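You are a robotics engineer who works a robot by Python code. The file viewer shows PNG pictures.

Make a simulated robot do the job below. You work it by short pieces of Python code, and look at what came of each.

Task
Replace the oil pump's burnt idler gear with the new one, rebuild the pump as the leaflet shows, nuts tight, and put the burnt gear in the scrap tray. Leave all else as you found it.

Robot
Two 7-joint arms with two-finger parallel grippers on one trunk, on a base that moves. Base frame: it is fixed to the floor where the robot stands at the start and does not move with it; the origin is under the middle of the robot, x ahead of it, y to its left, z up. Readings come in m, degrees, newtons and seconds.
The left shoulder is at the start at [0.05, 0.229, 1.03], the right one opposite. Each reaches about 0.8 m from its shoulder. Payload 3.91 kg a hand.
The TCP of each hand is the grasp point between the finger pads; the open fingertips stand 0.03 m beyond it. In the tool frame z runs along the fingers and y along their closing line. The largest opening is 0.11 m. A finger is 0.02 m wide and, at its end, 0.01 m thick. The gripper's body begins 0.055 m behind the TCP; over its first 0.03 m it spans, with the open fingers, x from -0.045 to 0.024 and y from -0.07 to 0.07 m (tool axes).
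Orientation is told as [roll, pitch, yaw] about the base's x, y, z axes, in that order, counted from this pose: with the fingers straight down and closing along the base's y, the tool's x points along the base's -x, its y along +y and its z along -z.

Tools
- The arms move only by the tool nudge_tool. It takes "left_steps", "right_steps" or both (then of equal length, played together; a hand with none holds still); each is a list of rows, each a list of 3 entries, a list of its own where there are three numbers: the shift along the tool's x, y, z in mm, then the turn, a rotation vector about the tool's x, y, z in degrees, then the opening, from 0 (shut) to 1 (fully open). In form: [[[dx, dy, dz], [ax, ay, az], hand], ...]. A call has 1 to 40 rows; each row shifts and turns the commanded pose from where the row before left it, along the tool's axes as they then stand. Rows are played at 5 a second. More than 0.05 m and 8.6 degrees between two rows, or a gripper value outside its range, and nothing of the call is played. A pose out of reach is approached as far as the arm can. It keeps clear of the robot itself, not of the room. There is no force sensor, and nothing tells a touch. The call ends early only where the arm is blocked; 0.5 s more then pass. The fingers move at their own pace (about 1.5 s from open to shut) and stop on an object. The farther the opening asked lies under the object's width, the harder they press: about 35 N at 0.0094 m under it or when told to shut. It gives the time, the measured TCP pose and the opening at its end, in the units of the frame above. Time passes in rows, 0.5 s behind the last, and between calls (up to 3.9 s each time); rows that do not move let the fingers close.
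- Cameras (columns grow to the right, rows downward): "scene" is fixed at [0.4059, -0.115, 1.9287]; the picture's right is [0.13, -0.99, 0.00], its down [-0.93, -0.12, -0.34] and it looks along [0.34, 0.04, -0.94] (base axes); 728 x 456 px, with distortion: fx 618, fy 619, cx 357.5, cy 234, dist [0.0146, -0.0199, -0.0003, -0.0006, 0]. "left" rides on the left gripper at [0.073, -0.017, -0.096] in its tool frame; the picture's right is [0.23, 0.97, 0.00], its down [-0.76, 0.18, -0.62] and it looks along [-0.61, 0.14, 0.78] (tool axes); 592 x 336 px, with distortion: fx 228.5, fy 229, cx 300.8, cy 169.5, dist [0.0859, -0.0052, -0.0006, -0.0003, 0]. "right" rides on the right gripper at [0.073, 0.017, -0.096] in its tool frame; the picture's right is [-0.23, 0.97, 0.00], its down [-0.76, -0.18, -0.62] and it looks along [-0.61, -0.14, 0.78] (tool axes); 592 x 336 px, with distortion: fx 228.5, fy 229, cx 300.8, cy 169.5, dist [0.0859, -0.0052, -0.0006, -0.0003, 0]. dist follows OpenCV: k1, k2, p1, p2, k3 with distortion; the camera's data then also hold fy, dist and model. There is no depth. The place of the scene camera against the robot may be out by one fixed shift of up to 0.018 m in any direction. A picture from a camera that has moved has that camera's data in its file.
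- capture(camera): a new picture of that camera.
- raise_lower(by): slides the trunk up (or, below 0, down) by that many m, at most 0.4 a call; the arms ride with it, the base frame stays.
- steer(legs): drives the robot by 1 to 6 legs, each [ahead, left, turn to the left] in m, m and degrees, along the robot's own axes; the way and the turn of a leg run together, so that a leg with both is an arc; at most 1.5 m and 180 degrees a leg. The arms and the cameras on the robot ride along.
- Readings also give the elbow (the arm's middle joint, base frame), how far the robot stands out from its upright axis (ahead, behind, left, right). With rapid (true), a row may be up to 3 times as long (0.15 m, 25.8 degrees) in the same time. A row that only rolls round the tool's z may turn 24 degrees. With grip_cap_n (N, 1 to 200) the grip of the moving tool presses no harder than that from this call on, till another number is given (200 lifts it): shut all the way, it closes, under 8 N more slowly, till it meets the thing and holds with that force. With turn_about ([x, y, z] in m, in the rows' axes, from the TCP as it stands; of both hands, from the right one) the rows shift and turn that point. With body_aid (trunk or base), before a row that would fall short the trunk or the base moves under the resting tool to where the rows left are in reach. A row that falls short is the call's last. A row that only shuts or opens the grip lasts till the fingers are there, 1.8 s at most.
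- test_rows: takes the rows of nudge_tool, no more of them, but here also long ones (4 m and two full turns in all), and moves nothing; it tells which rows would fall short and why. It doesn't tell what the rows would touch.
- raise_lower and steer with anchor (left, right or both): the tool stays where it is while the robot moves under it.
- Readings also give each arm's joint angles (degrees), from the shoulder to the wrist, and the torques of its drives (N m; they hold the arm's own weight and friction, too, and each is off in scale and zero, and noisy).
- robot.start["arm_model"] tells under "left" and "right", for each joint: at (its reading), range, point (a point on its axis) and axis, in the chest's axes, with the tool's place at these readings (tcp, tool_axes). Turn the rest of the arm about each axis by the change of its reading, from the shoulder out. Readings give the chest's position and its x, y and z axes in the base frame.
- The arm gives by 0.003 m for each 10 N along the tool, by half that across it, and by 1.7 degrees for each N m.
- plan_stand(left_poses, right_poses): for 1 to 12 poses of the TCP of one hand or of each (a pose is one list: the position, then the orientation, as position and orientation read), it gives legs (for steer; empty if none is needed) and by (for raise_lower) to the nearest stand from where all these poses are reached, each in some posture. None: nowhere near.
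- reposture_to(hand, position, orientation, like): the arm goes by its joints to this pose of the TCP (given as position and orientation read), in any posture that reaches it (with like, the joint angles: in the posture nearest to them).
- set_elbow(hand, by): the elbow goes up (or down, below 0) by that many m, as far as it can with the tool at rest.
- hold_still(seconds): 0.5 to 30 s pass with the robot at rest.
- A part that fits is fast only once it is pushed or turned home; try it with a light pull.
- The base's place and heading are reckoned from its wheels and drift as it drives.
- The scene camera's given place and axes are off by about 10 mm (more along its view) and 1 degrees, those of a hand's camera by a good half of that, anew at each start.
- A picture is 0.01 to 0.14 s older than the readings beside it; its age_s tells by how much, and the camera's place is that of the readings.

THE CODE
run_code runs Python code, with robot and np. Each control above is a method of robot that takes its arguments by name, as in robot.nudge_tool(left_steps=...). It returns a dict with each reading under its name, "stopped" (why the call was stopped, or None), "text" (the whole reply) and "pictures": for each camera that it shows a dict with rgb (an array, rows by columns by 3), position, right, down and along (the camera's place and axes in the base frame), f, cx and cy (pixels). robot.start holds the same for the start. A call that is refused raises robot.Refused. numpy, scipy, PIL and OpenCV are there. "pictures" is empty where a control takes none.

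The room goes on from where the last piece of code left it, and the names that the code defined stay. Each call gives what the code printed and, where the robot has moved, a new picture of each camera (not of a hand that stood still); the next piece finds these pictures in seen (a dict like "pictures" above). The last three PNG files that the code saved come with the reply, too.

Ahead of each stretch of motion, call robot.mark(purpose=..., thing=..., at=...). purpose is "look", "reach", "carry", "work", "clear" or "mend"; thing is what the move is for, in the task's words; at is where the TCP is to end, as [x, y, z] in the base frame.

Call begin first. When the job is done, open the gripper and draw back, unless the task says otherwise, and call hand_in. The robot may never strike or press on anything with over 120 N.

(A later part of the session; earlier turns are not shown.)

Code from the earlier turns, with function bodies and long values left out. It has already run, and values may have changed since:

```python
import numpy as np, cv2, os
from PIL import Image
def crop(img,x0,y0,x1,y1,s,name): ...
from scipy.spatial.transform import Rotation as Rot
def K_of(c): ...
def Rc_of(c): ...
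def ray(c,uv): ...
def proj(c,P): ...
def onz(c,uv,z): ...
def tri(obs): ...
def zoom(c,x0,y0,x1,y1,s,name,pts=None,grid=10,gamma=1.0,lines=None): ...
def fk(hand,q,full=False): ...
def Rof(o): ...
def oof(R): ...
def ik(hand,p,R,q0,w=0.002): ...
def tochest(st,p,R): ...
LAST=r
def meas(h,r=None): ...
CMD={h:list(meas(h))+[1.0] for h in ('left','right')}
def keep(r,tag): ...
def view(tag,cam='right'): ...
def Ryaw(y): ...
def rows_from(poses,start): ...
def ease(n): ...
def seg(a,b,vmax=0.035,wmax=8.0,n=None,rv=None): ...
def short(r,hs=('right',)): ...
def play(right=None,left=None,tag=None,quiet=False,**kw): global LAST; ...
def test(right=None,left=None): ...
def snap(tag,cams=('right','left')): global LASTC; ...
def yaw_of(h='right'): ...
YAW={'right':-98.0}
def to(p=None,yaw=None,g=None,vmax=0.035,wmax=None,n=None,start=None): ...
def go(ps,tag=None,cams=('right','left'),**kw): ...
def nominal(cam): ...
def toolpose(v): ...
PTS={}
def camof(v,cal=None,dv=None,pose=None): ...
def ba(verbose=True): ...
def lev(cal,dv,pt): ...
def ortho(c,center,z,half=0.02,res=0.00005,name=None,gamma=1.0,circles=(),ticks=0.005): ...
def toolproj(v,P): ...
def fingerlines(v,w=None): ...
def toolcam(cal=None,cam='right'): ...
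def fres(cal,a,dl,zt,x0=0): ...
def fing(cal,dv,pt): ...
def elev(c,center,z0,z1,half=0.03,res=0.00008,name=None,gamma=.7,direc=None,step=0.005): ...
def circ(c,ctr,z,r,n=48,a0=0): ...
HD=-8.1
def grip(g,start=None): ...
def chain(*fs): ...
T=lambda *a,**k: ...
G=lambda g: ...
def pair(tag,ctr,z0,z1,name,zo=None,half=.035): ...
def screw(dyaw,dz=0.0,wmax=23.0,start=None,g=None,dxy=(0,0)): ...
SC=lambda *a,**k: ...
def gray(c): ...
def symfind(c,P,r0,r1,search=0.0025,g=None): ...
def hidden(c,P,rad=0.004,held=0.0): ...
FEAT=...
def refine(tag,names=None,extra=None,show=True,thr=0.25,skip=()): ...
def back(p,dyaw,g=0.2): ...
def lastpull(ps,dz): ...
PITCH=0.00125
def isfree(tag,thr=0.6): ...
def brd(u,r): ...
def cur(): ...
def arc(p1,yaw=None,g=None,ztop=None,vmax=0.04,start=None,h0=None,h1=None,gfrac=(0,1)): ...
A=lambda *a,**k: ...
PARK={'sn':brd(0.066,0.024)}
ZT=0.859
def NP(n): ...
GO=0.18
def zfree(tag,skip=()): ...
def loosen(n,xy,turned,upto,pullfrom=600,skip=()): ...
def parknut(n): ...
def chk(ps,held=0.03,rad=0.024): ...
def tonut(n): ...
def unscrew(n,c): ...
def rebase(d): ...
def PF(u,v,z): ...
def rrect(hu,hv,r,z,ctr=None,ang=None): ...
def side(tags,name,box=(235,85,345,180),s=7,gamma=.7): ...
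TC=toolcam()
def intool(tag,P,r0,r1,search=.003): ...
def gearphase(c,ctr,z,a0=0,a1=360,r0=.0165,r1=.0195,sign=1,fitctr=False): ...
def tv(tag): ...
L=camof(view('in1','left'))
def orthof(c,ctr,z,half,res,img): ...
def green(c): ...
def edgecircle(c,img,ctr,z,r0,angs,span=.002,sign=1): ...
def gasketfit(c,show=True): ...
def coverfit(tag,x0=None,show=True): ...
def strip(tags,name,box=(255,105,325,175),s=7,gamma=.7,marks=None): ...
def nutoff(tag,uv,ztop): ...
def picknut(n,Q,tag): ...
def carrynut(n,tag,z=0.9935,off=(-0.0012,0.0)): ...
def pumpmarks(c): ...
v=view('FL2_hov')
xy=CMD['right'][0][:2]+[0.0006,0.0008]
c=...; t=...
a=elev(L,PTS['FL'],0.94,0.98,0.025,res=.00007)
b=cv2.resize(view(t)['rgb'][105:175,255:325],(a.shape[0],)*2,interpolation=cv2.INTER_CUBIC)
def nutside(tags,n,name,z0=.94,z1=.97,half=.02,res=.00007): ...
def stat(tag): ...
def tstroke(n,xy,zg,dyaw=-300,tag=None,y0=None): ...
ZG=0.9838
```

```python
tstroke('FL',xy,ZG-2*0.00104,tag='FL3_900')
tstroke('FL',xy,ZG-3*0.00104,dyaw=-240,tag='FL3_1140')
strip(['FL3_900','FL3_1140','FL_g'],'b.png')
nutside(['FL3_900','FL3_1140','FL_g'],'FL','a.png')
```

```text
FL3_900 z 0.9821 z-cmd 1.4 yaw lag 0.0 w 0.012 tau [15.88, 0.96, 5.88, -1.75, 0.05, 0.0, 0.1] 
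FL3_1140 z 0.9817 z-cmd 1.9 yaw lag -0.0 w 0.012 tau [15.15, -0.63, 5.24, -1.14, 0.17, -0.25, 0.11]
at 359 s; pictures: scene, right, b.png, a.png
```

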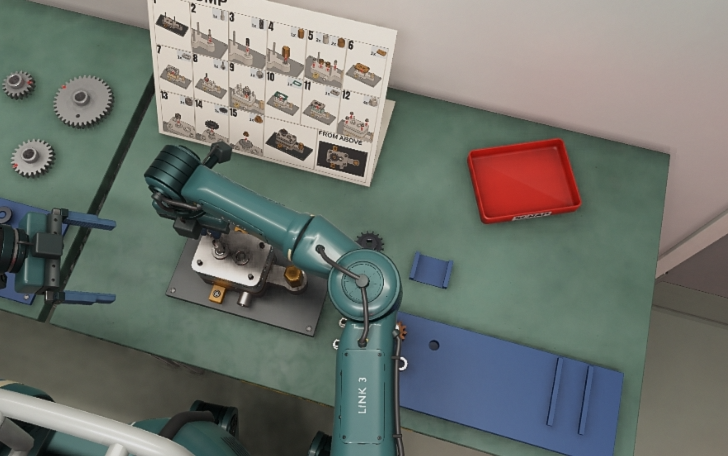

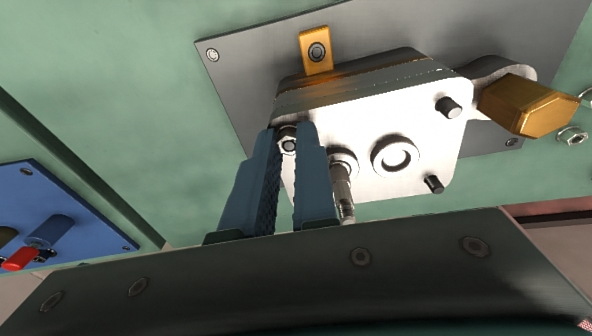

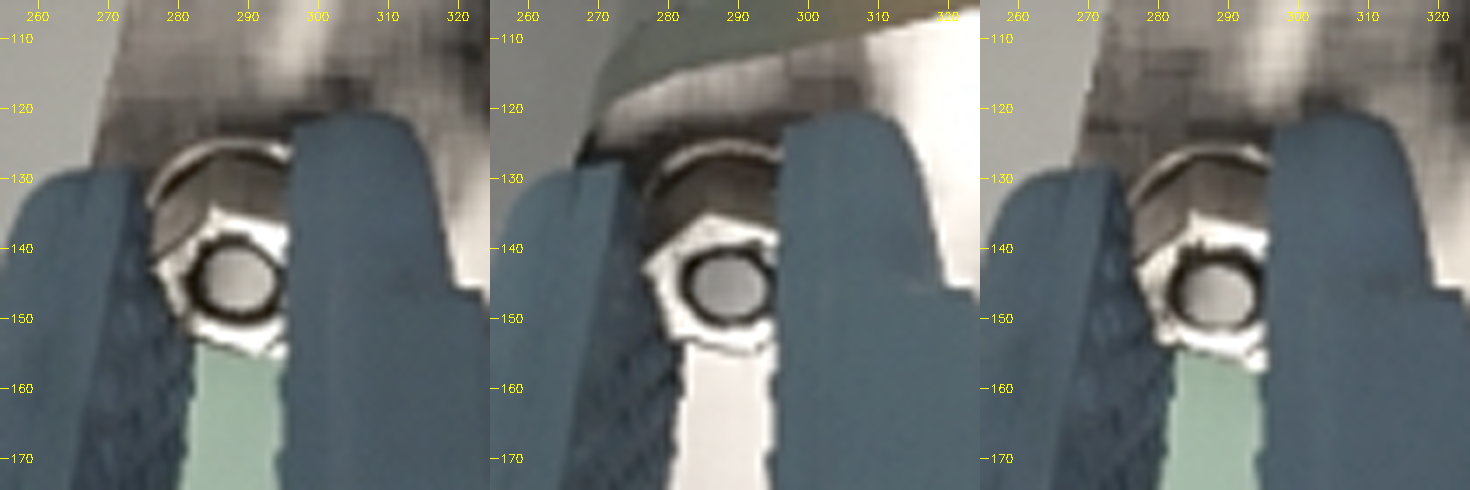

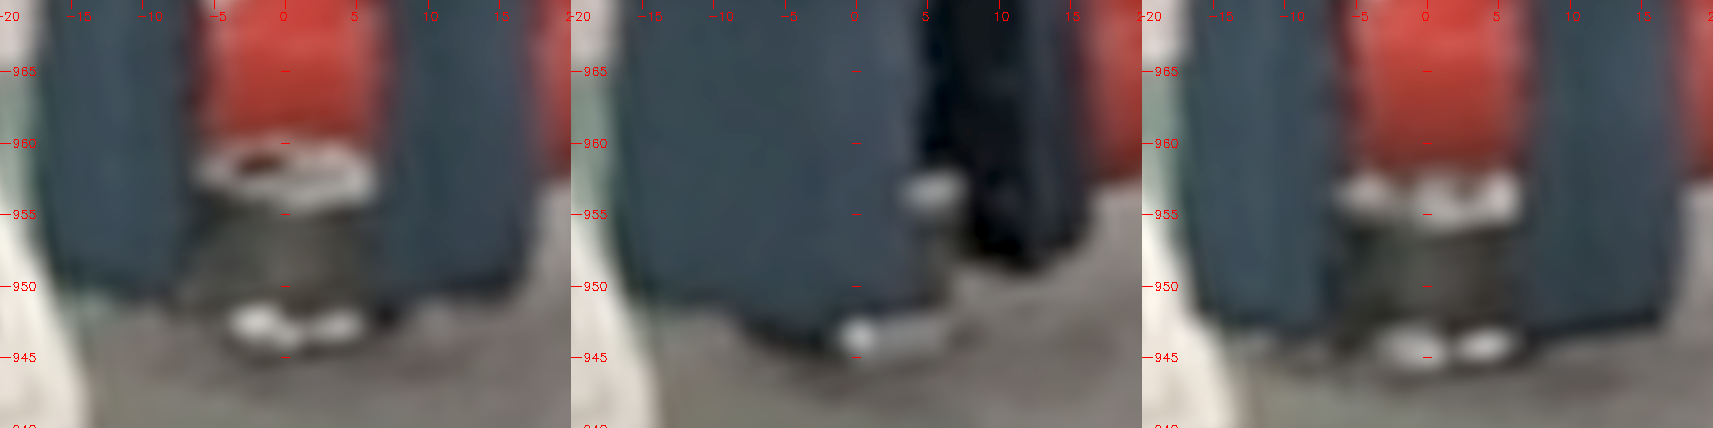

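```python
def istight():
    r=LAST; p,R=meas('right'); e=np.degrees(Rot.from_matrix(R@CMD['right'][1].T).as_rotvec())
    return r['right_joint torques'][6]>0.25 or r['right_gripper_width']>0.0126 or r['stopped']
def feel(n,turned,upto,step=20):
    while turned<upto:
        a=cur(); s=min(step,upto-turned); turned+=s
        go([(a[0],Ryaw(a[3]-s),0,a[3]-s)],quiet=True); stat('%s %d'%(n,turned))
        if istight(): break
    return turned
t=feel('FL',1140,1200)
if not istight():
    go(chain(G(GO),back([*xy,ZG-4*0.00104-0.0005],300,GO),G(0)),quiet=True)
    t=feel('FL',1200,1400)
snap('FL3_t')
strip(['FL3_t','FL_g'],'b.png'); nutside(['FL3_t','FL_g'],'FL','a.png')
```

```text
FL 1160 z 0.9816 z-cmd 1.8 yaw lag -0.0 w 0.012 tau [14.95, 0.19, 5.12, -1.3, 0.27, -0.03, 0.1] 
FL 1180 z 0.9809 z-cmd 1.1 yaw lag -0.2 w 0.012 tau [14.76, 0.17, 5.04, -1.26, 0.25, -0.04, 0.12] 
FL 1200 z 0.9809 z-cmd 1.1 yaw lag -0.1 w 0.012 tau [16.03, 0.78, 5.56, -1.32, 0.11, 0.06, 0.05] 
FL 1220 z 0.9804 z-cmd 1.3 yaw lag 0.1 w 0.012 tau [16.07, 0.71, 5.98, -0.8, 0.08, 0.05, 0.09] 
FL 1240 z 0.9804 z-cmd 1.3 yaw lag 0.0 w 0.012 tau [14.92, -0.04, 4.87, -0.66, 0.01, 0.05, 0.08] 
FL 1260 z 0.9809 z-cmd 1.8 yaw lag -0.2 w 0.012 tau [14.84, 0.78, 4.85, -0.56, 0.1, 0.0, 0.11] 
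FL 1280 z 0.9808 z-cmd 1.7 yaw lag -0.2 w 0.012 tau [15.88, 1.81, 5.26, -0.92, -0.07, 0.3, 0.12] 
FL 1300 z 0.9808 z-cmd 1.7 yaw lag -0.3 w 0.012 tau [16.21, 0.38, 5.77, -1.15, 0.03, 0.06, 0.09] 
FL 1320 z 0.9807 z-cmd 1.6 yaw lag -0.2 w 0.012 tau [16.37, 0.38, 5.78, -0.83, 0.09, -0.03, 0.1] 
FL 1340 z 0.9806 z-cmd 1.5 yaw lag -0.2 w 0.012 tau [16.08, 0.19, 5.82, -0.84, 0.09, -0.03, 0.13] 
FL 1360 z 0.9806 z-cmd 1.5 yaw lag 0.0 w 0.012 tau [15.98, 0.35, 5.96, -1.17, 0.13, 0.01, 0.07] 
FL 1380 z 0.9805 z-cmd 1.4 yaw lag 0.1 w 0.012 tau [16.01, 0.95, 6.11, -0.99, 0.15, -0.02, 0.05] 
FL 1400 z 0.9805 z-cmd 1.4 yaw lag -0.1 w 0.012 tau [15.6, 0.41, 5.68, 0.09, 0.46, 0.21, 0.1]
at 372 s; pictures: scene, right, b.png, a.png
```

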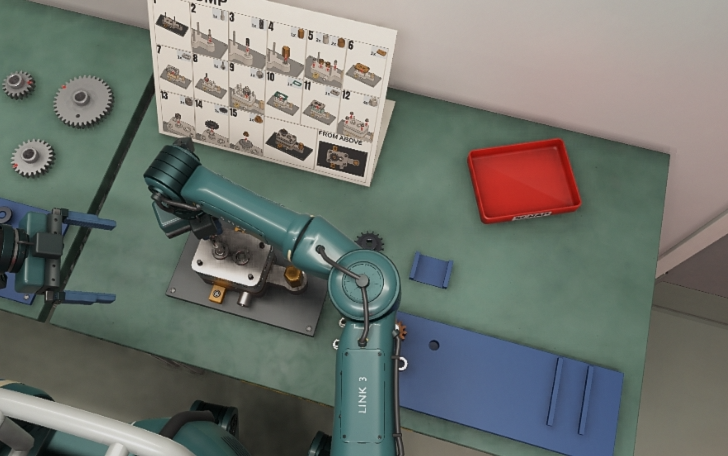

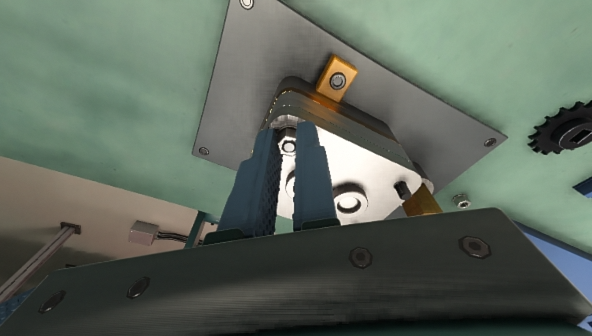

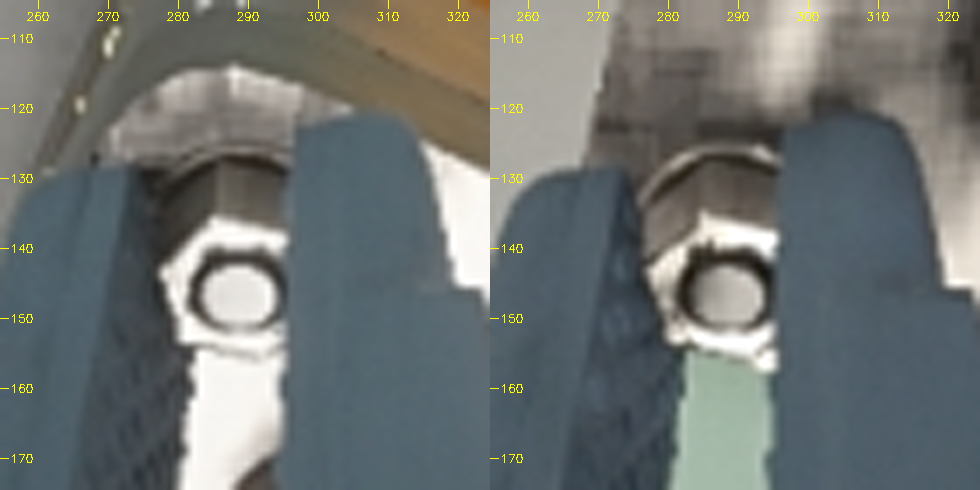

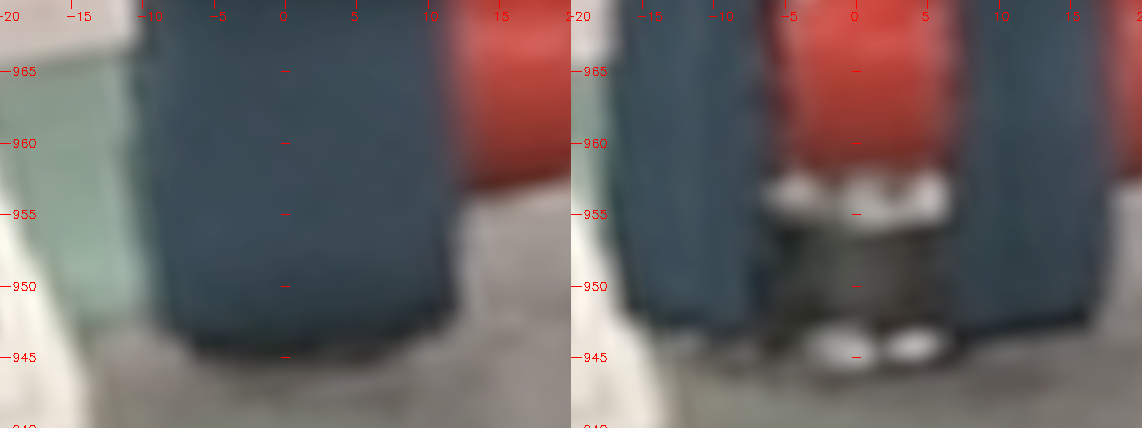

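```python
t=feel('FL',1400,1500)
snap('FL3_t')
strip(['FL3_t','FL_g'],'b.png'); nutside(['FL3_t','FL_g'],'FL','a.png')
```

```text
FL 1420 z 0.9805 z-cmd 1.4 yaw lag 0.1 w 0.012 tau [15.48, 0.4, 5.97, 0.22, 0.55, 0.16, 0.13] 
FL 1440 z 0.9804 z-cmd 1.3 yaw lag -0.2 w 0.012 tau [16.6, 1.05, 6.36, -0.15, 0.44, 0.27, 0.15] 
FL 1460 z 0.9804 z-cmd 1.3 yaw lag 0.0 w 0.012 tau [16.43, 0.34, 6.35, -0.66, 0.44, 0.27, 0.14] 
FL 1480 z 0.9803 z-cmd 1.2 yaw lag 0.1 w 0.012 tau [18.18, 1.93, 7.47, -1.6, 0.09, -0.02, 0.09] 
FL 1500 z 0.9803 z-cmd 1.2 yaw lag 0.1 w 0.012 tau [18.5, 1.44, 7.5, -2.97, -0.01, 0.07, 0.19]
at 376 s; pictures: scene, right, b.png, a.png
```

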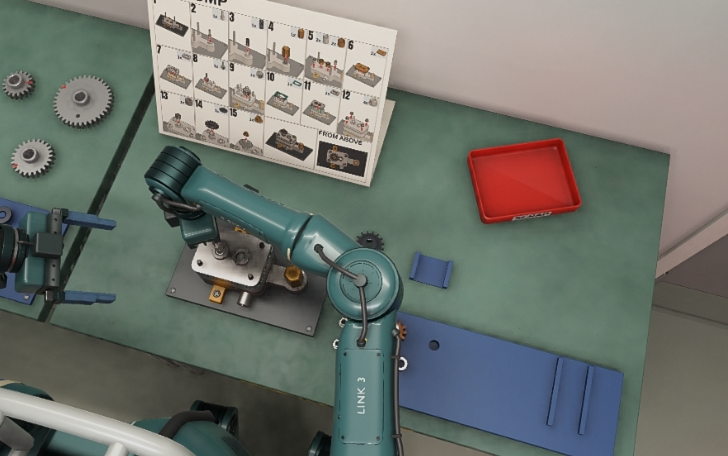

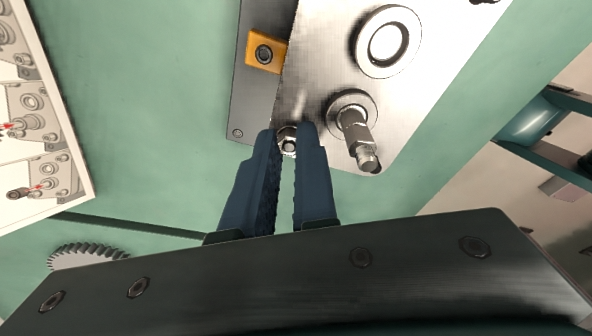

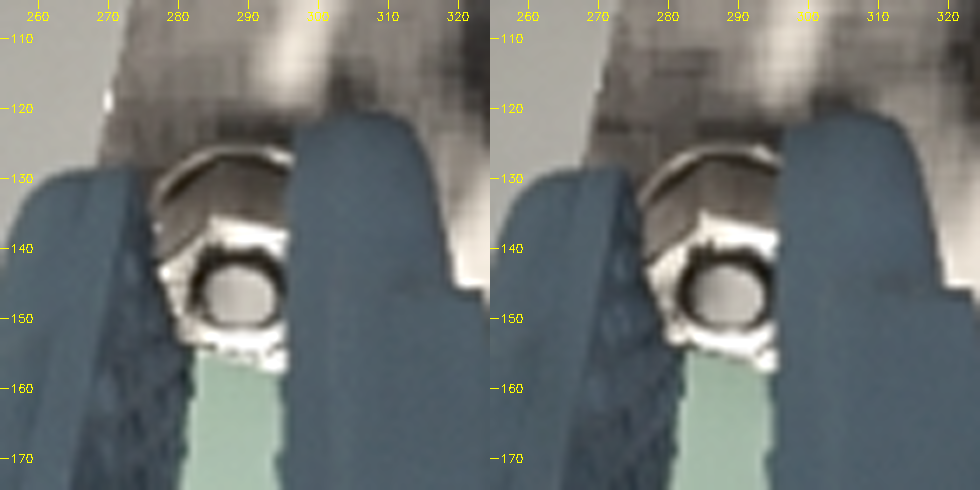

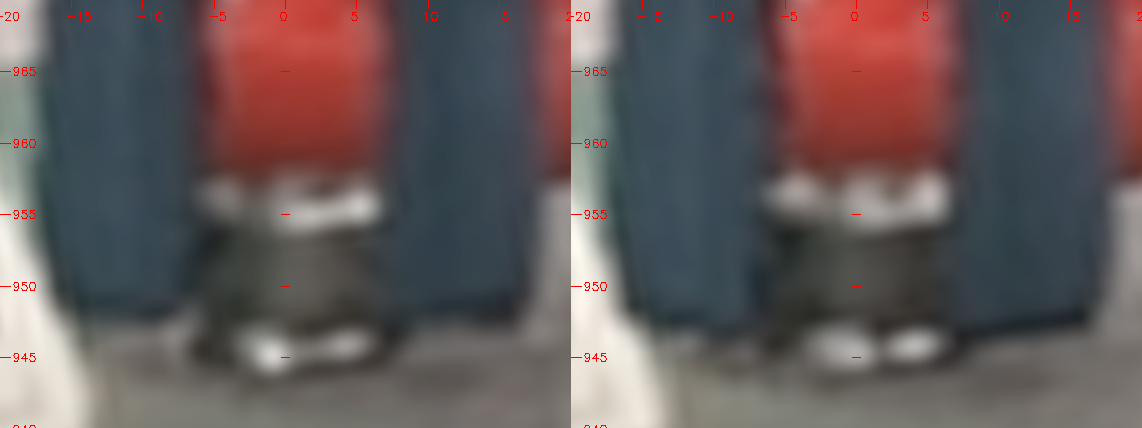

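```python
a=cur(); turned=1500
for i in range(4):
    a=cur(); turned+=8
    go([(a[0]+[0,0,-0.0005*(i<2)],Ryaw(a[3]-8),0,a[3]-8)],quiet=True); stat('FL %d'%turned)
    if LAST['right_joint torques'][6]>0.35 or LAST['right_gripper_width']>0.0126: break
snap('FL3_u'); print(LAST['right_joint angles'])
strip(['FL3_t','FL3_u'],'b.png')
```

```text
FL 1508 z 0.9803 z-cmd 1.7 yaw lag 0.4 w 0.012 tau [17.65, 0.42, 7.25, -2.36, 0.02, -0.36, 0.19] 
FL 1516 z 0.9803 z-cmd 2.2 yaw lag 0.4 w 0.012 tau [16.33, -0.01, 6.75, -1.78, 0.17, -0.45, 0.2] 
FL 1524 z 0.9802 z-cmd 2.1 yaw lag 0.3 w 0.012 tau [15.85, -0.16, 6.64, -2.0, 0.22, -0.41, 0.2] 
FL 1532 z 0.9802 z-cmd 2.1 yaw lag 0.3 w 0.0121 tau [16.66, 0.15, 7.07, -2.26, 0.18, -0.44, 0.26] 
[97.8, -9.1, -97.8, 67.9, -79.5, 84.8, 168.4]
at 378 s; pictures: scene, right, b.png
```

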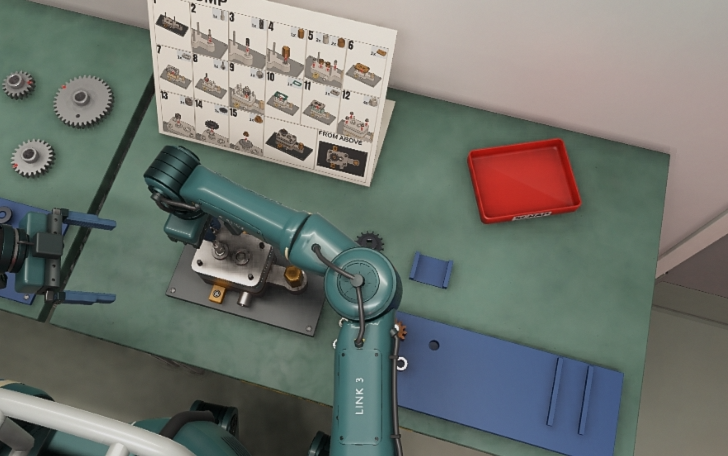

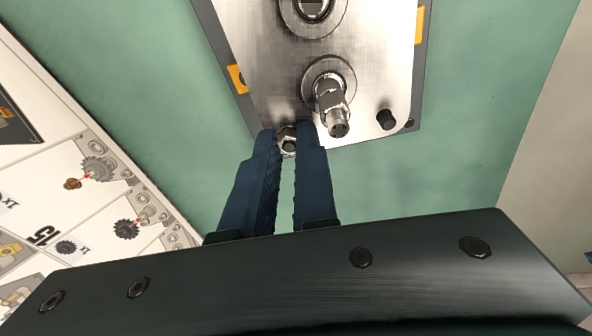

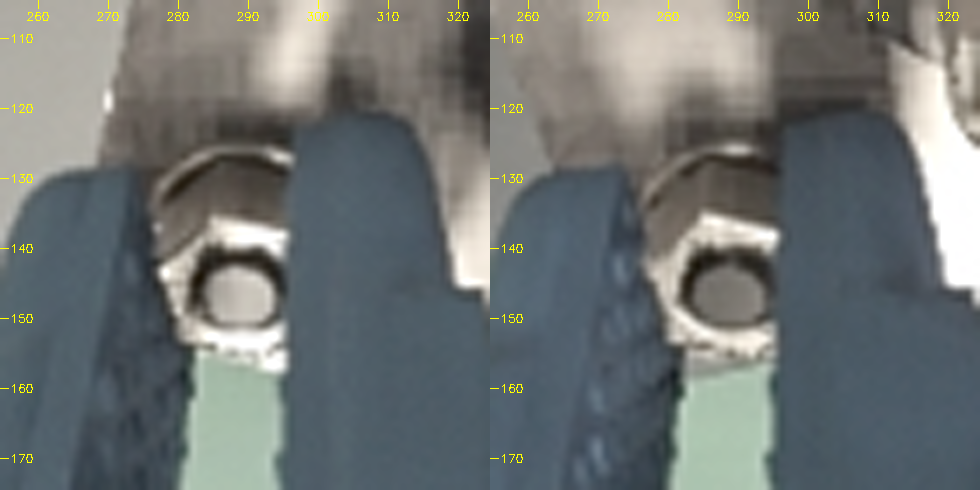

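```python
go(chain(G(GO),back([*xy,0.9778],120,GO),G(0)),quiet=True); stat('regrip')
for i in range(8):
    a=cur(); turned+=12
    go([(a[0],Ryaw(a[3]-12),0,a[3]-12)],quiet=True); stat('FL %d'%turned)
    if LAST['right_joint torques'][6]>0.55 or LAST['right_gripper_width']>0.0126: break
snap('FL3_v'); print(LAST['right_joint angles'])
strip(['FL3_u','FL3_v'],'b.png')
```

```text
regrip z 0.9806 z-cmd 2.8 yaw lag 0.0 w 0.0121 tau [15.58, 1.28, 5.74, -0.83, 0.01, 0.06, 0.11] 
FL 1544 z 0.9805 z-cmd 2.7 yaw lag 0.5 w 0.0121 tau [16.59, 1.68, 6.01, -2.37, -0.35, -0.15, 0.22] 
FL 1556 z 0.9805 z-cmd 2.7 yaw lag 0.3 w 0.0127 tau [16.76, 1.84, 6.07, -2.69, -0.38, -0.21, 0.21] 
[95.3, -8.6, -94.4, 67.9, -83.0, 87.0, 72.8]
at 382 s; pictures: scene, right, b.png
```

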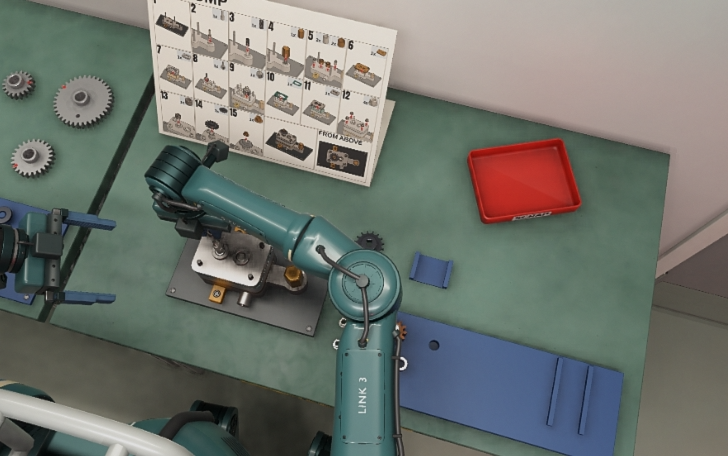

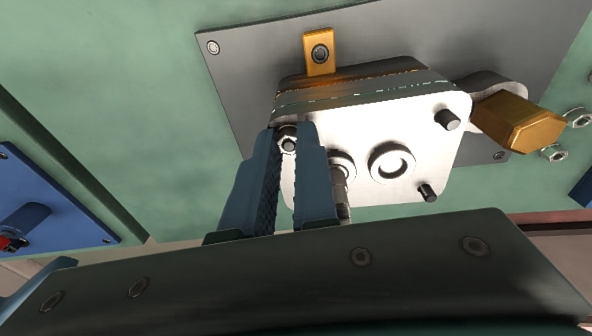

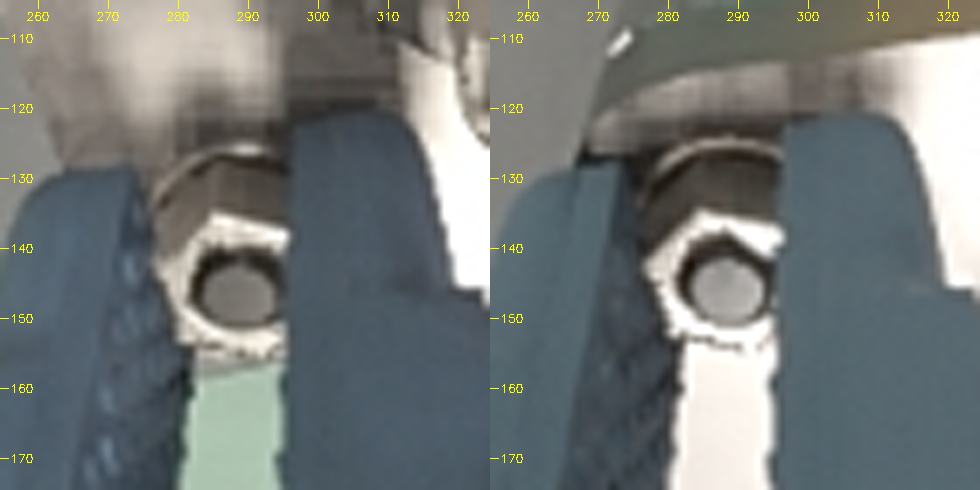

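```python
a=cur(); turned+=14
go([(a[0],Ryaw(a[3]-7),0,a[3]-7),(a[0],Ryaw(a[3]-14),0,a[3]-14)],'FL3_w',quiet=True); stat('FL %d'%turned)
def hexlines(im,ang,res=.00004,R=.0072):
    n=im.shape[0]; t=np.radians(ang+np.arange(7)*60)
    cv2.polylines(im,[np.round(np.c_[n/2-R*np.sin(t)/res,n/2-R*np.cos(t)/res]).astype(np.int32)],False,(0,255,255),1,cv2.LINE_AA); return im
ims=[]
for t in ('FL3_u','FL3_v','FL3_w'):
    c=camof(view(t)); Q,s=symfind(c,PTS['FL'],.001,.0042)
    ims.append(hexlines(ortho(c,Q,Q[2],.01,.00004,gamma=.8),HD-48))
Image.fromarray(np.hstack(ims)).save('a.png')
```

```text
FL 1570 z 0.9806 z-cmd 2.8 yaw lag 0.5 w 0.0132 tau [15.43, 1.59, 5.87, -1.51, 0.07, 0.01, 0.19]
at 385 s; pictures: scene, right, a.png
```

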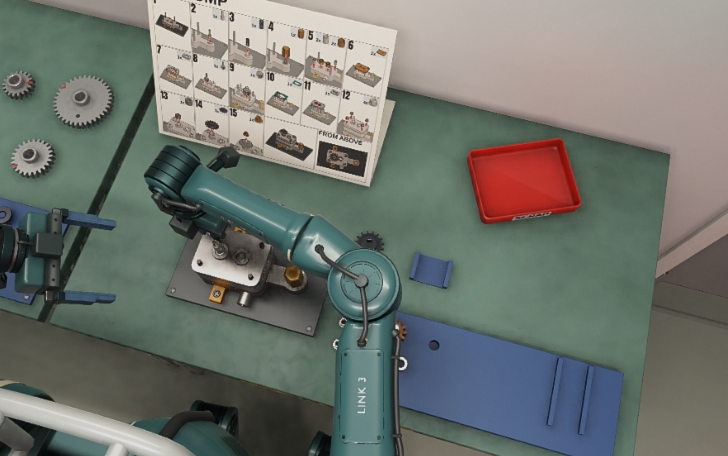

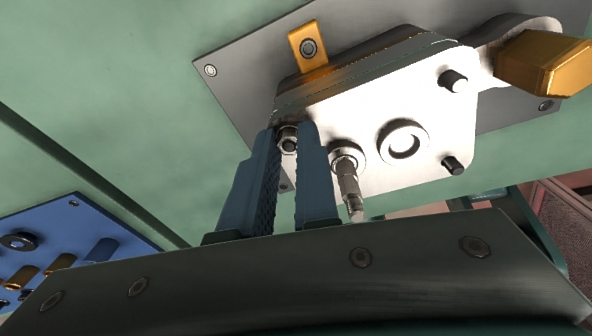

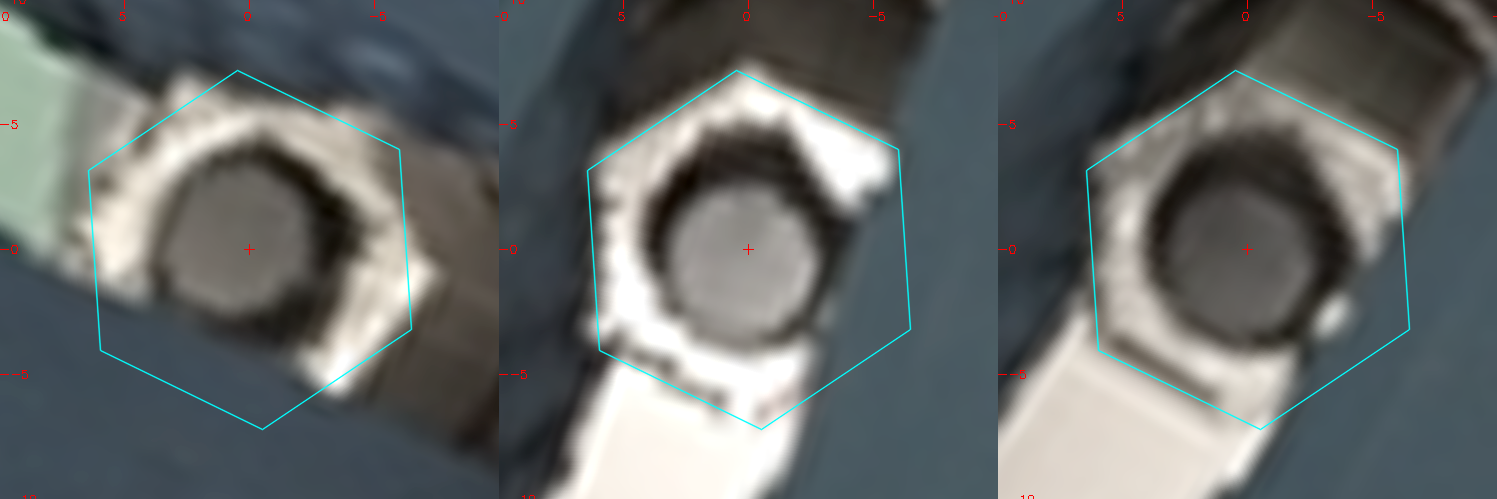

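```python
c=refine('FL2_at',names=['sFR','sNR'])
NPOS={}
for n,uv in (('FL',(285.0,147.5)),('NR',(226.5,155.5)),('FR',(166,165.5)),('NL',(106.5,176))):
    P=onz(c,uv,ZT+.0108); Q,s=symfind(c,P,.002,.0055,search=.002); NPOS[n]=Q[:2]; print(n,P,Q,round(s,2),PARK[n])
zoom(view('FL2_at'),85,115,310,195,6,'a.png',pts=proj(c,[np.r_[p,ZT+.0108] for p in NPOS.values()]))
```

```text
FL2_at TCP [ 0.7035 -0.0646  0.8927] [ -0.26   0.05 -98.31] dv [ 0.1  1.3 -0.1] sd [0.14 0.1  0.25] {'sFR': [0.0, 0.1], 'sNR': [-0.0, -0.2]}
FL [ 0.701  -0.0647  0.8698] [ 0.7013 -0.0644  0.8698] 0.58 [ 0.702  -0.0648]
NR [ 0.6666 -0.0577  0.8698] [ 0.6653 -0.0572  0.8698] 0.84 [ 0.6644 -0.0595]
FR [ 0.6294 -0.0515  0.8698] [ 0.6284 -0.0515  0.8698] 0.85 [ 0.6268 -0.0541]
NL [ 0.5919 -0.0459  0.8698] [ 0.5911 -0.0465  0.8698] 0.83 [ 0.5892 -0.0487]
at 385 s; pictures: a.png
```

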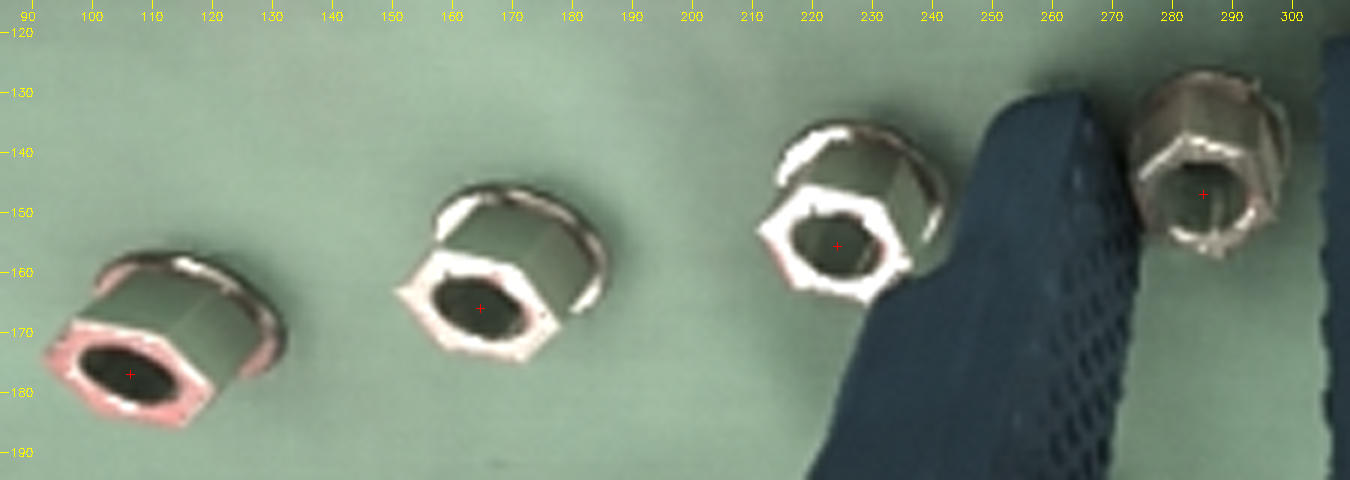

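```python
def tonutpark(n,tag):
    robot.mark(purpose="clear",thing="cover nut",at=list(CMD['right'][0]+[0,0,.03]))
    xy_=NPOS[n]-[0.0015,0.0002]
    ps0=chain(G(0.2),T(CMD['right'][0]+[0,0,.025],vmax=.014))
    ps=arc([*xy_,0.910],HD-90,ztop=1.09,start=ps0[-1]); ps+=to([*xy_,0.8906],vmax=.009,start=ps[-1])
    chk(ps0+ps)
    go(ps0[:1],quiet=True)
    robot.mark(purpose="reach",thing="cover nut",at=[*NPOS[n],0.893])
    go(ps0[1:]+ps,tag,cams=('right','left'))
    c=refine(tag,names=['sFR','sNR'])
    zt=c['TP'][2]-(ZT+.0108); Q,s=intool(tag,[0,0,zt],.002,.0055,search=.003); print('nut in tool',(Q*1000).round(2),s)
    strip([tag],'a.png',marks=proj(TC,[Q]))
    return Q
Q=tonutpark('NR','NR2_at')
side(['cov_over','NR2_at'],'b.png')
```

```text
rows 21 clear mm ['shaft 5', 'cap 47']
right t 390.6 pos [ 0.6647 -0.0559  0.8907] ori [0.1, 0.0, -97.9] w 0.0226 | meas-cmd mm [0.9 1.5 0.1] deg [-0.  -0.1  0.2] 
   q [83.3, 37.4, -94.4, 110.8, -98.0, 84.0, -15.1] tau [14.05, 0.49, 6.49, 1.35, 0.1, 0.05, 0.11] stopped None
NR2_at TCP [ 0.6647 -0.0554  0.8905] [  0.05  -0.04 -97.91] dv [ 0.3  0.9 -0.3] sd [0.67 0.15 0.82] {'sNR': [0.0, -0.0]}
nut in tool [-0.41  0.28 20.74] 0.4591178596019745
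at 391 s; pictures: scene, right, a.png, b.png
```

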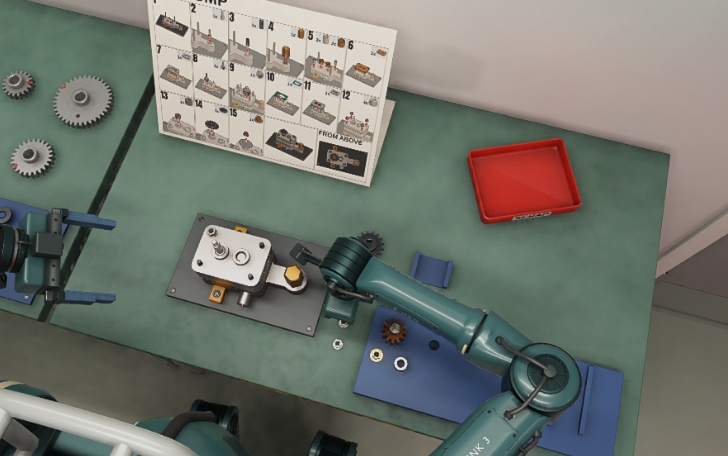

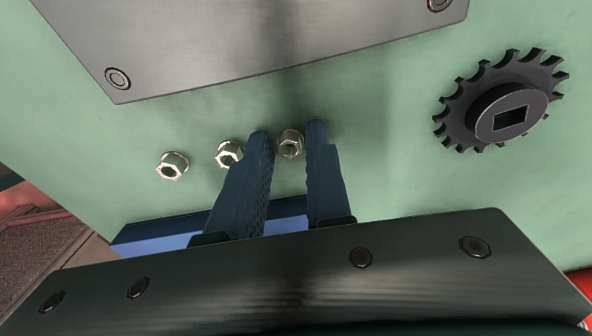

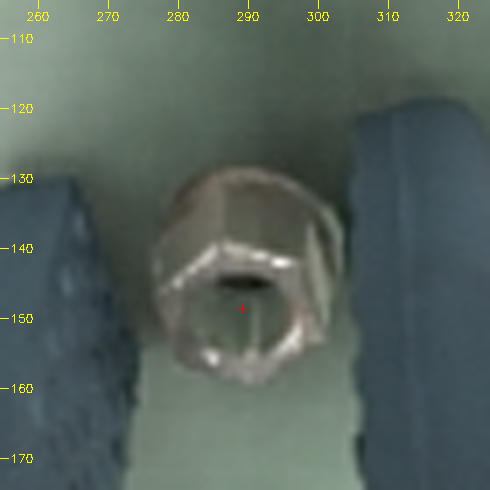

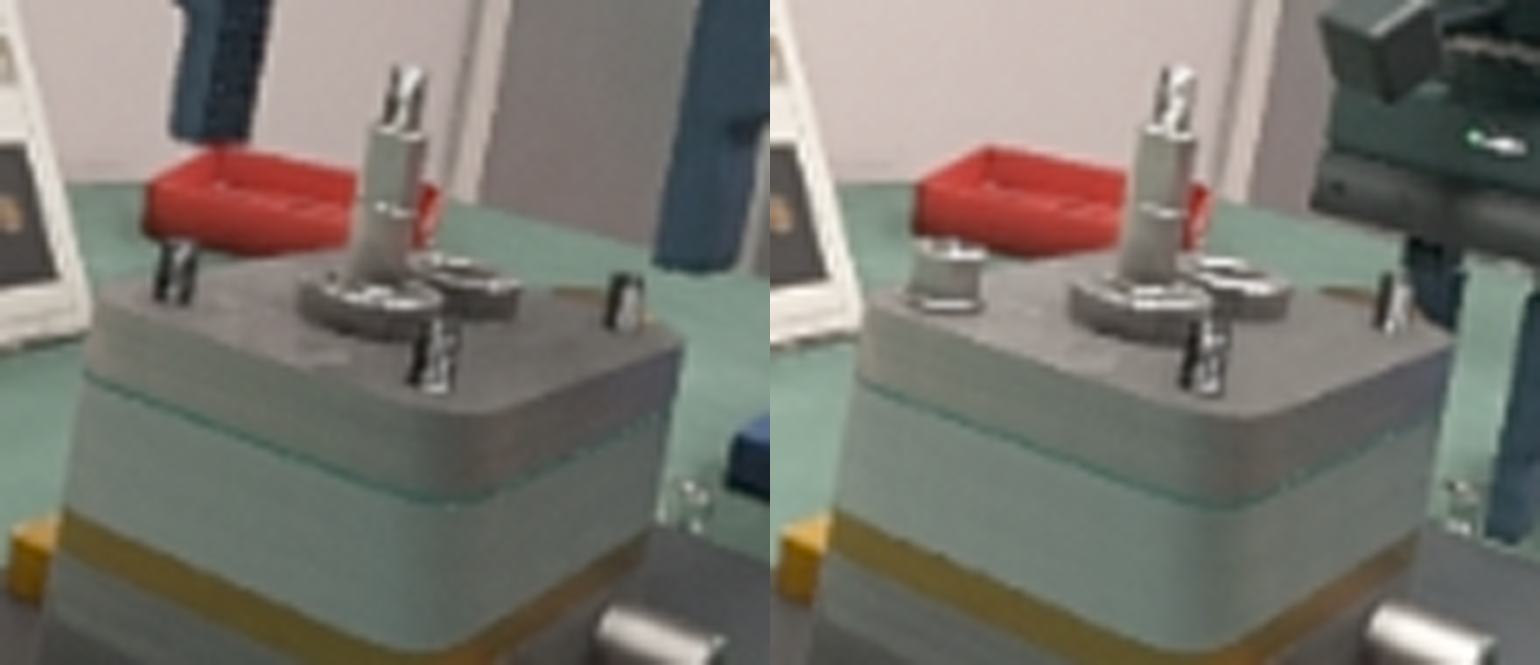

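```python
def picknut(n,Q,tag,zt=0.0231):
    p=CMD['right'][0]+CMD['right'][1]@np.r_[Q[:2],Q[2]-zt]
    go(chain(T(p,n=1),G(0)),tag,cams=('right',))
picknut('NR',Q,'NR2_g')
carrynut('NR','NR2_hov',off=(-0.0004,0.0))
FEAT['FL']=(.001,.005)
c=refine('NR2_hov',names=['NL','sNL','sFR','lug'] if 'lug' in FEAT else ['NL','sNL','sFR'])
cr=refine('NR_1500',names=['sNL','sFR','NL'])
zoom(view('NR2_hov'),100,40,440,230,4,'a.png',pts=pumpmarks(c),gamma=.7)
strip(['NR2_g','NR2_hov','NR_1500','FL_1500'],'b.png',marks=proj(TC,[[0,0,.0233]]),s=6)
nutside(['NR2_hov','NR_1500'],'NR','c.png',z1=.98,half=.025)
```

```text
right t 391.3 pos [ 0.6658 -0.0573  0.8933] ori [0.1, 0.0, -97.9] w 0.0121 | meas-cmd mm [1.8 0.6 0.3] deg [-0.  -0.1  0.2] 
   q [83.5, 37.6, -94.2, 110.9, -97.8, 84.2, -15.3] tau [13.79, 0.24, 6.13, 0.66, 0.04, 0.0, 0.11] stopped None
rows 24 clear mm ['shaft 38', 'cap 29']
right t 396.6 pos [0.662  0.1019 0.9946] ori [-0.2, -0.1, 52.0] w 0.012 | meas-cmd mm [ 0.2 -0.4  1.1] deg [-0.  -0.2  0.1] 
   q [92.1, 9.8, -86.3, 98.6, -87.5, 93.8, -150.3] tau [14.78, 0.64, 6.63, -0.7, 0.07, -0.01, 0.03] stopped None
NR2_hov TCP [0.6615 0.1013 0.9952] [-0.18 -0.09 52.06] dv [-0.3 -1.   1.1] sd [0.34 0.36 0.39] {'sNL': [0.1, -0.0], 'sFR': [-0.1, 0.0]}
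NR_1500 TCP [0.6628 0.1019 0.9903] [ 0.05  0.24 51.9 ] dv [-0.5 -0.4  1.1] sd [0.27 0.31 0.34] {'sNL': [0.1, -0.0], 'sFR': [0.1, -0.3], 'NL': [-0.1, 1.6]}
at 397 s; pictures: scene, right, a.png, b.png, c.png
```

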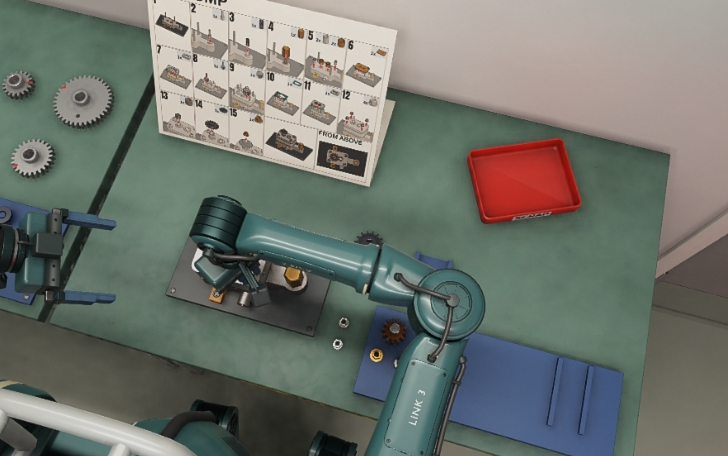

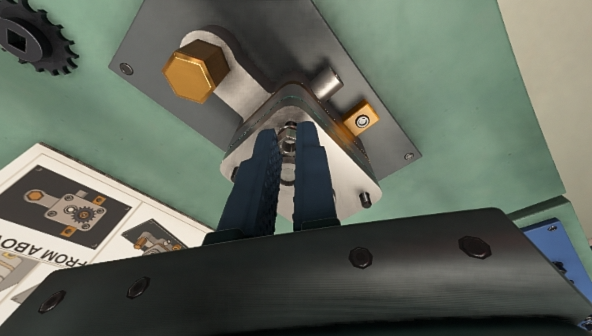

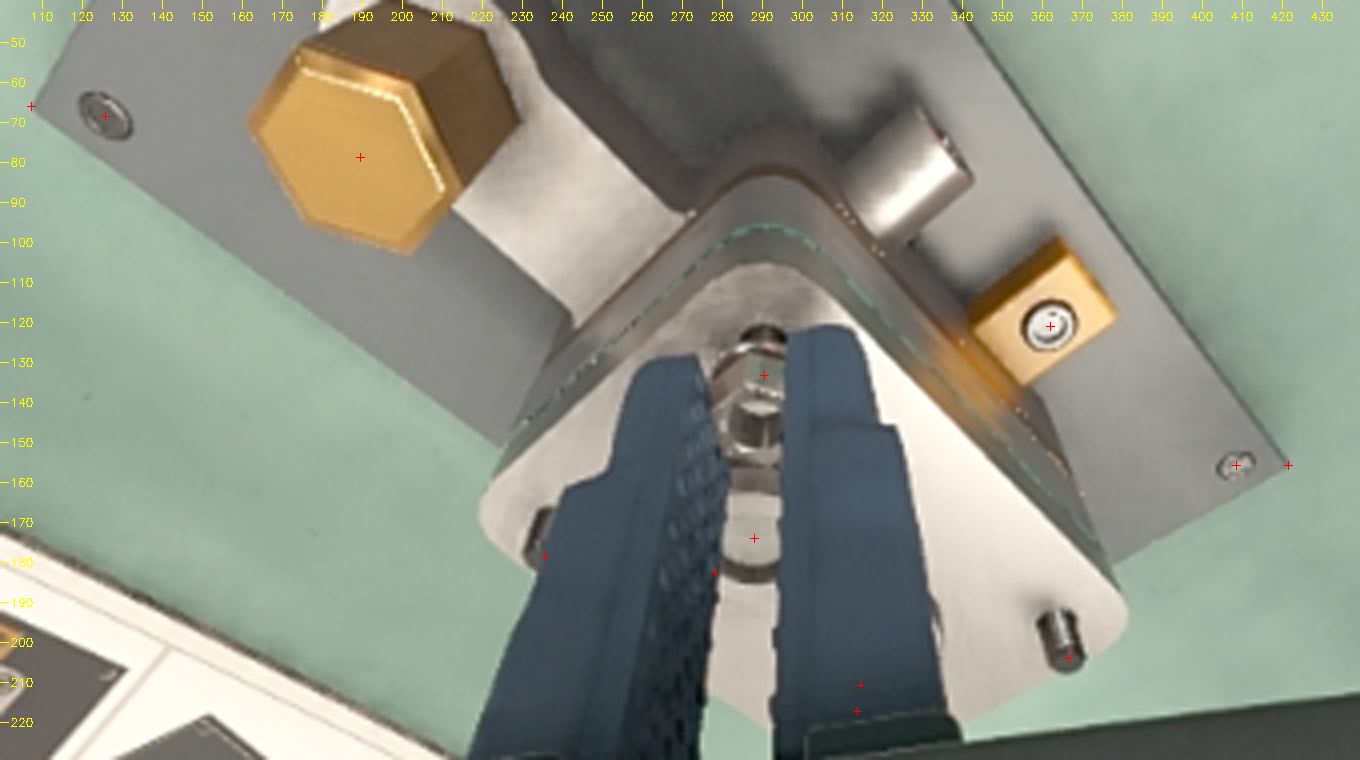

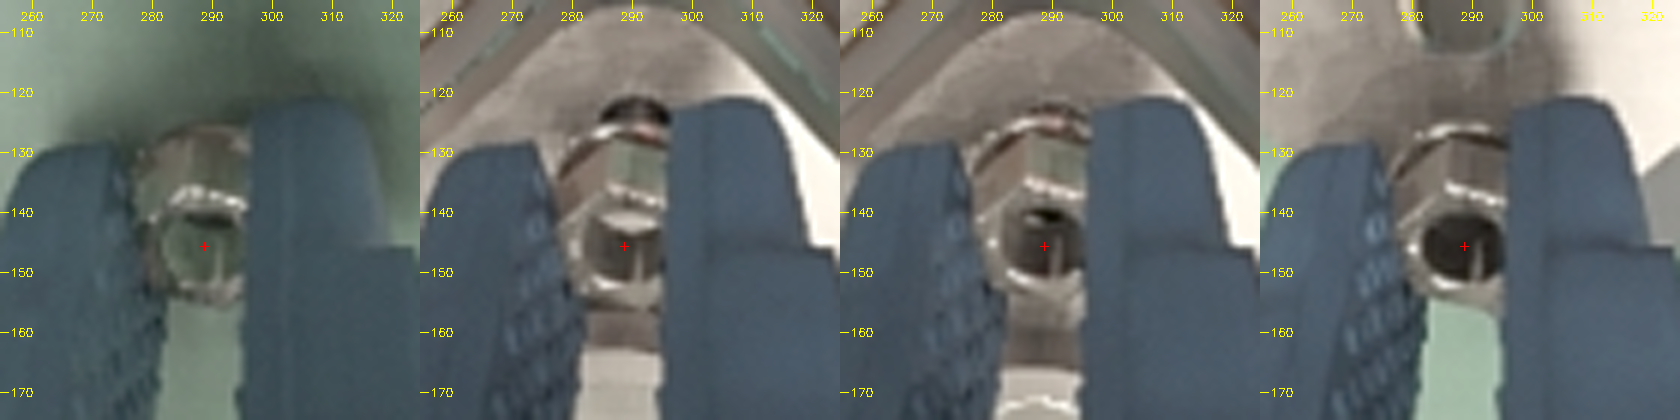

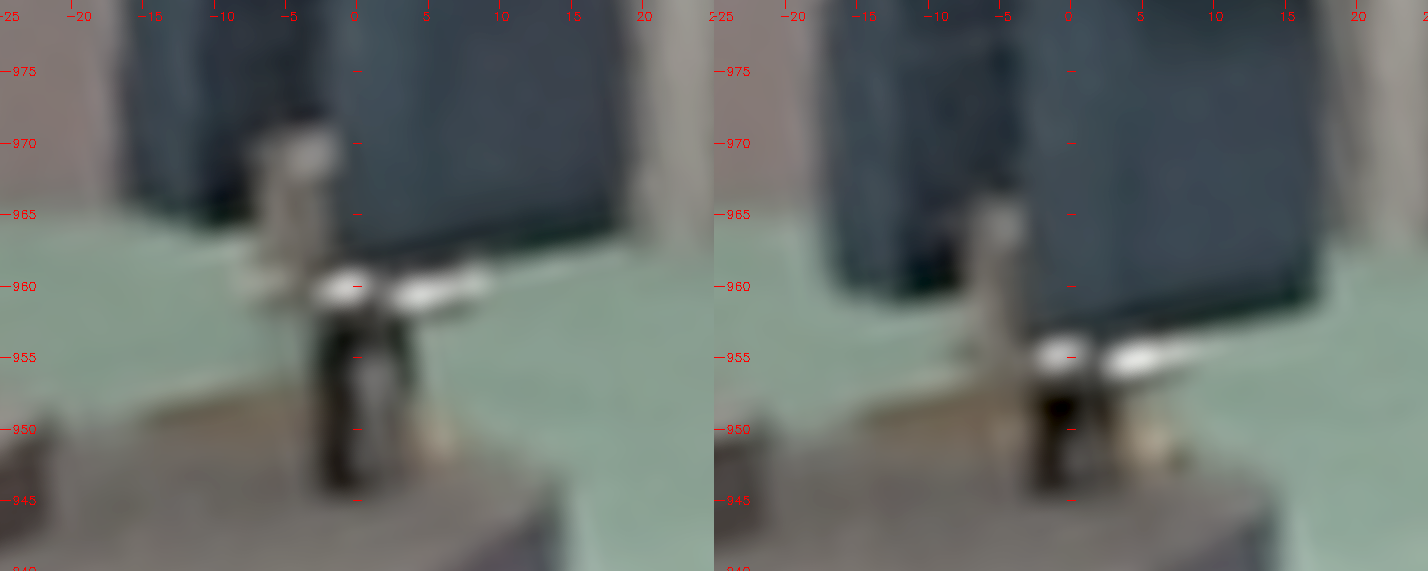

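```python
def seat(n,c,tgt,names):
    xy_=CMD['right'][0][:2]+(np.array(tgt)-c['TP'][:2]); dz=(c['TP'][2]+LAST['right_position'][2])/2-CMD['right'][0][2]
    print('shift',((xy_-CMD['right'][0][:2])*1000).round(1),'dz %.1f'%(dz*1000))
    go(chain(T([*xy_,0.9922-dz],n=1),T([*xy_,0.9868-dz],n=2)),n+'2_a',quiet=True); stat(n+'2_a')
    c2=refine(n+'2_a',names=names)
    ok=(c2['TP'][2]+LAST['right_position'][2])/2<0.9886
    return xy_,dz,ok
def rundown(n,xy_,dz,z0=0.9853):
    robot.mark(purpose="work",thing="cover nut" if n!='sn' else "sprocket nut",at=[*xy_,z0-.005])
    ps=to([*xy_,z0-dz-0.0015],n=1); ps+=screw(-300,-0.0007,start=ps[-1])
    go(ps,n+'3_300',quiet=True); stat(n+'3_300')
    for k in range(1,5):
        tstroke(n,xy_,z0-dz-0.0004-k*0.00104,tag=n+'3_%d'%(300*(k+1)))
        if LAST['stopped'] or LAST['right_gripper_width']>0.0126: break
def snug(n,xy_,zg,first=40):
    ps=chain(G(GO),back([*xy_,zg],120,GO),G(0)); ps+=screw(-first,0,wmax=12,start=ps[-1])
    go(ps,quiet=True); t=first; stat('%s +%d'%(n,t))
    while LAST['right_gripper_width']<0.01255 and t<140 and not LAST['stopped']:
        a=cur(); go([(a[0],Ryaw(a[3]-14),0,a[3]-14)],quiet=True); t+=14; stat('%s +%d'%(n,t))
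    snap(n+'3_t')
xy,dz,ok=seat('NR',c,(0.6624,0.1021),['sNL','sFR'])
print(ok)
if ok:
    rundown('NR',xy,dz)
    strip(['NR3_300','NR3_900','NR3_1500','NR_g'],'a.png',s=6)
    nutside(['NR3_300','NR3_1500','NR_g'],'NR','b.png')
```

```text
shift [0.9 0.8] dz 1.4
NR2_a z 0.9866 z-cmd 1.2 yaw lag 0.1 w 0.012 tau [15.31, -0.81, 7.53, -1.86, -0.59, -0.71, 0.09] 
NR2_a TCP [0.6617 0.1015 0.9868] [-0.13  0.3  51.96] dv [-0.8 -0.7  0.3] sd [0.34 0.35 0.36] {'sNL': [0.0, 0.2], 'sFR': [-0.0, -0.2]}
True
NR3_300 z 0.9851 z-cmd 3.4 yaw lag -0.0 w 0.012 tau [13.77, -0.39, 5.37, -2.34, -0.32, -0.68, 0.11] 
NR3_600 z 0.9822 z-cmd 0.8 yaw lag 0.2 w 0.012 tau [16.2, 1.44, 7.43, -2.3, -0.31, -0.02, 0.07] 
NR3_900 z 0.9817 z-cmd 1.3 yaw lag 0.0 w 0.012 tau [15.43, 2.94, 6.94, -3.89, -0.63, -0.05, 0.15] 
NR3_1200 z 0.9818 z-cmd 2.5 yaw lag 0.1 w 0.012 tau [16.51, 2.31, 6.97, -3.75, -0.74, 0.27, 0.09] 
NR3_1500 z 0.9813 z-cmd 3.0 yaw lag 0.2 w 0.0123 tau [15.03, 1.18, 6.55, -3.13, -0.4, -0.22, 0.26]
at 436 s; pictures: scene, right, a.png, b.png
```

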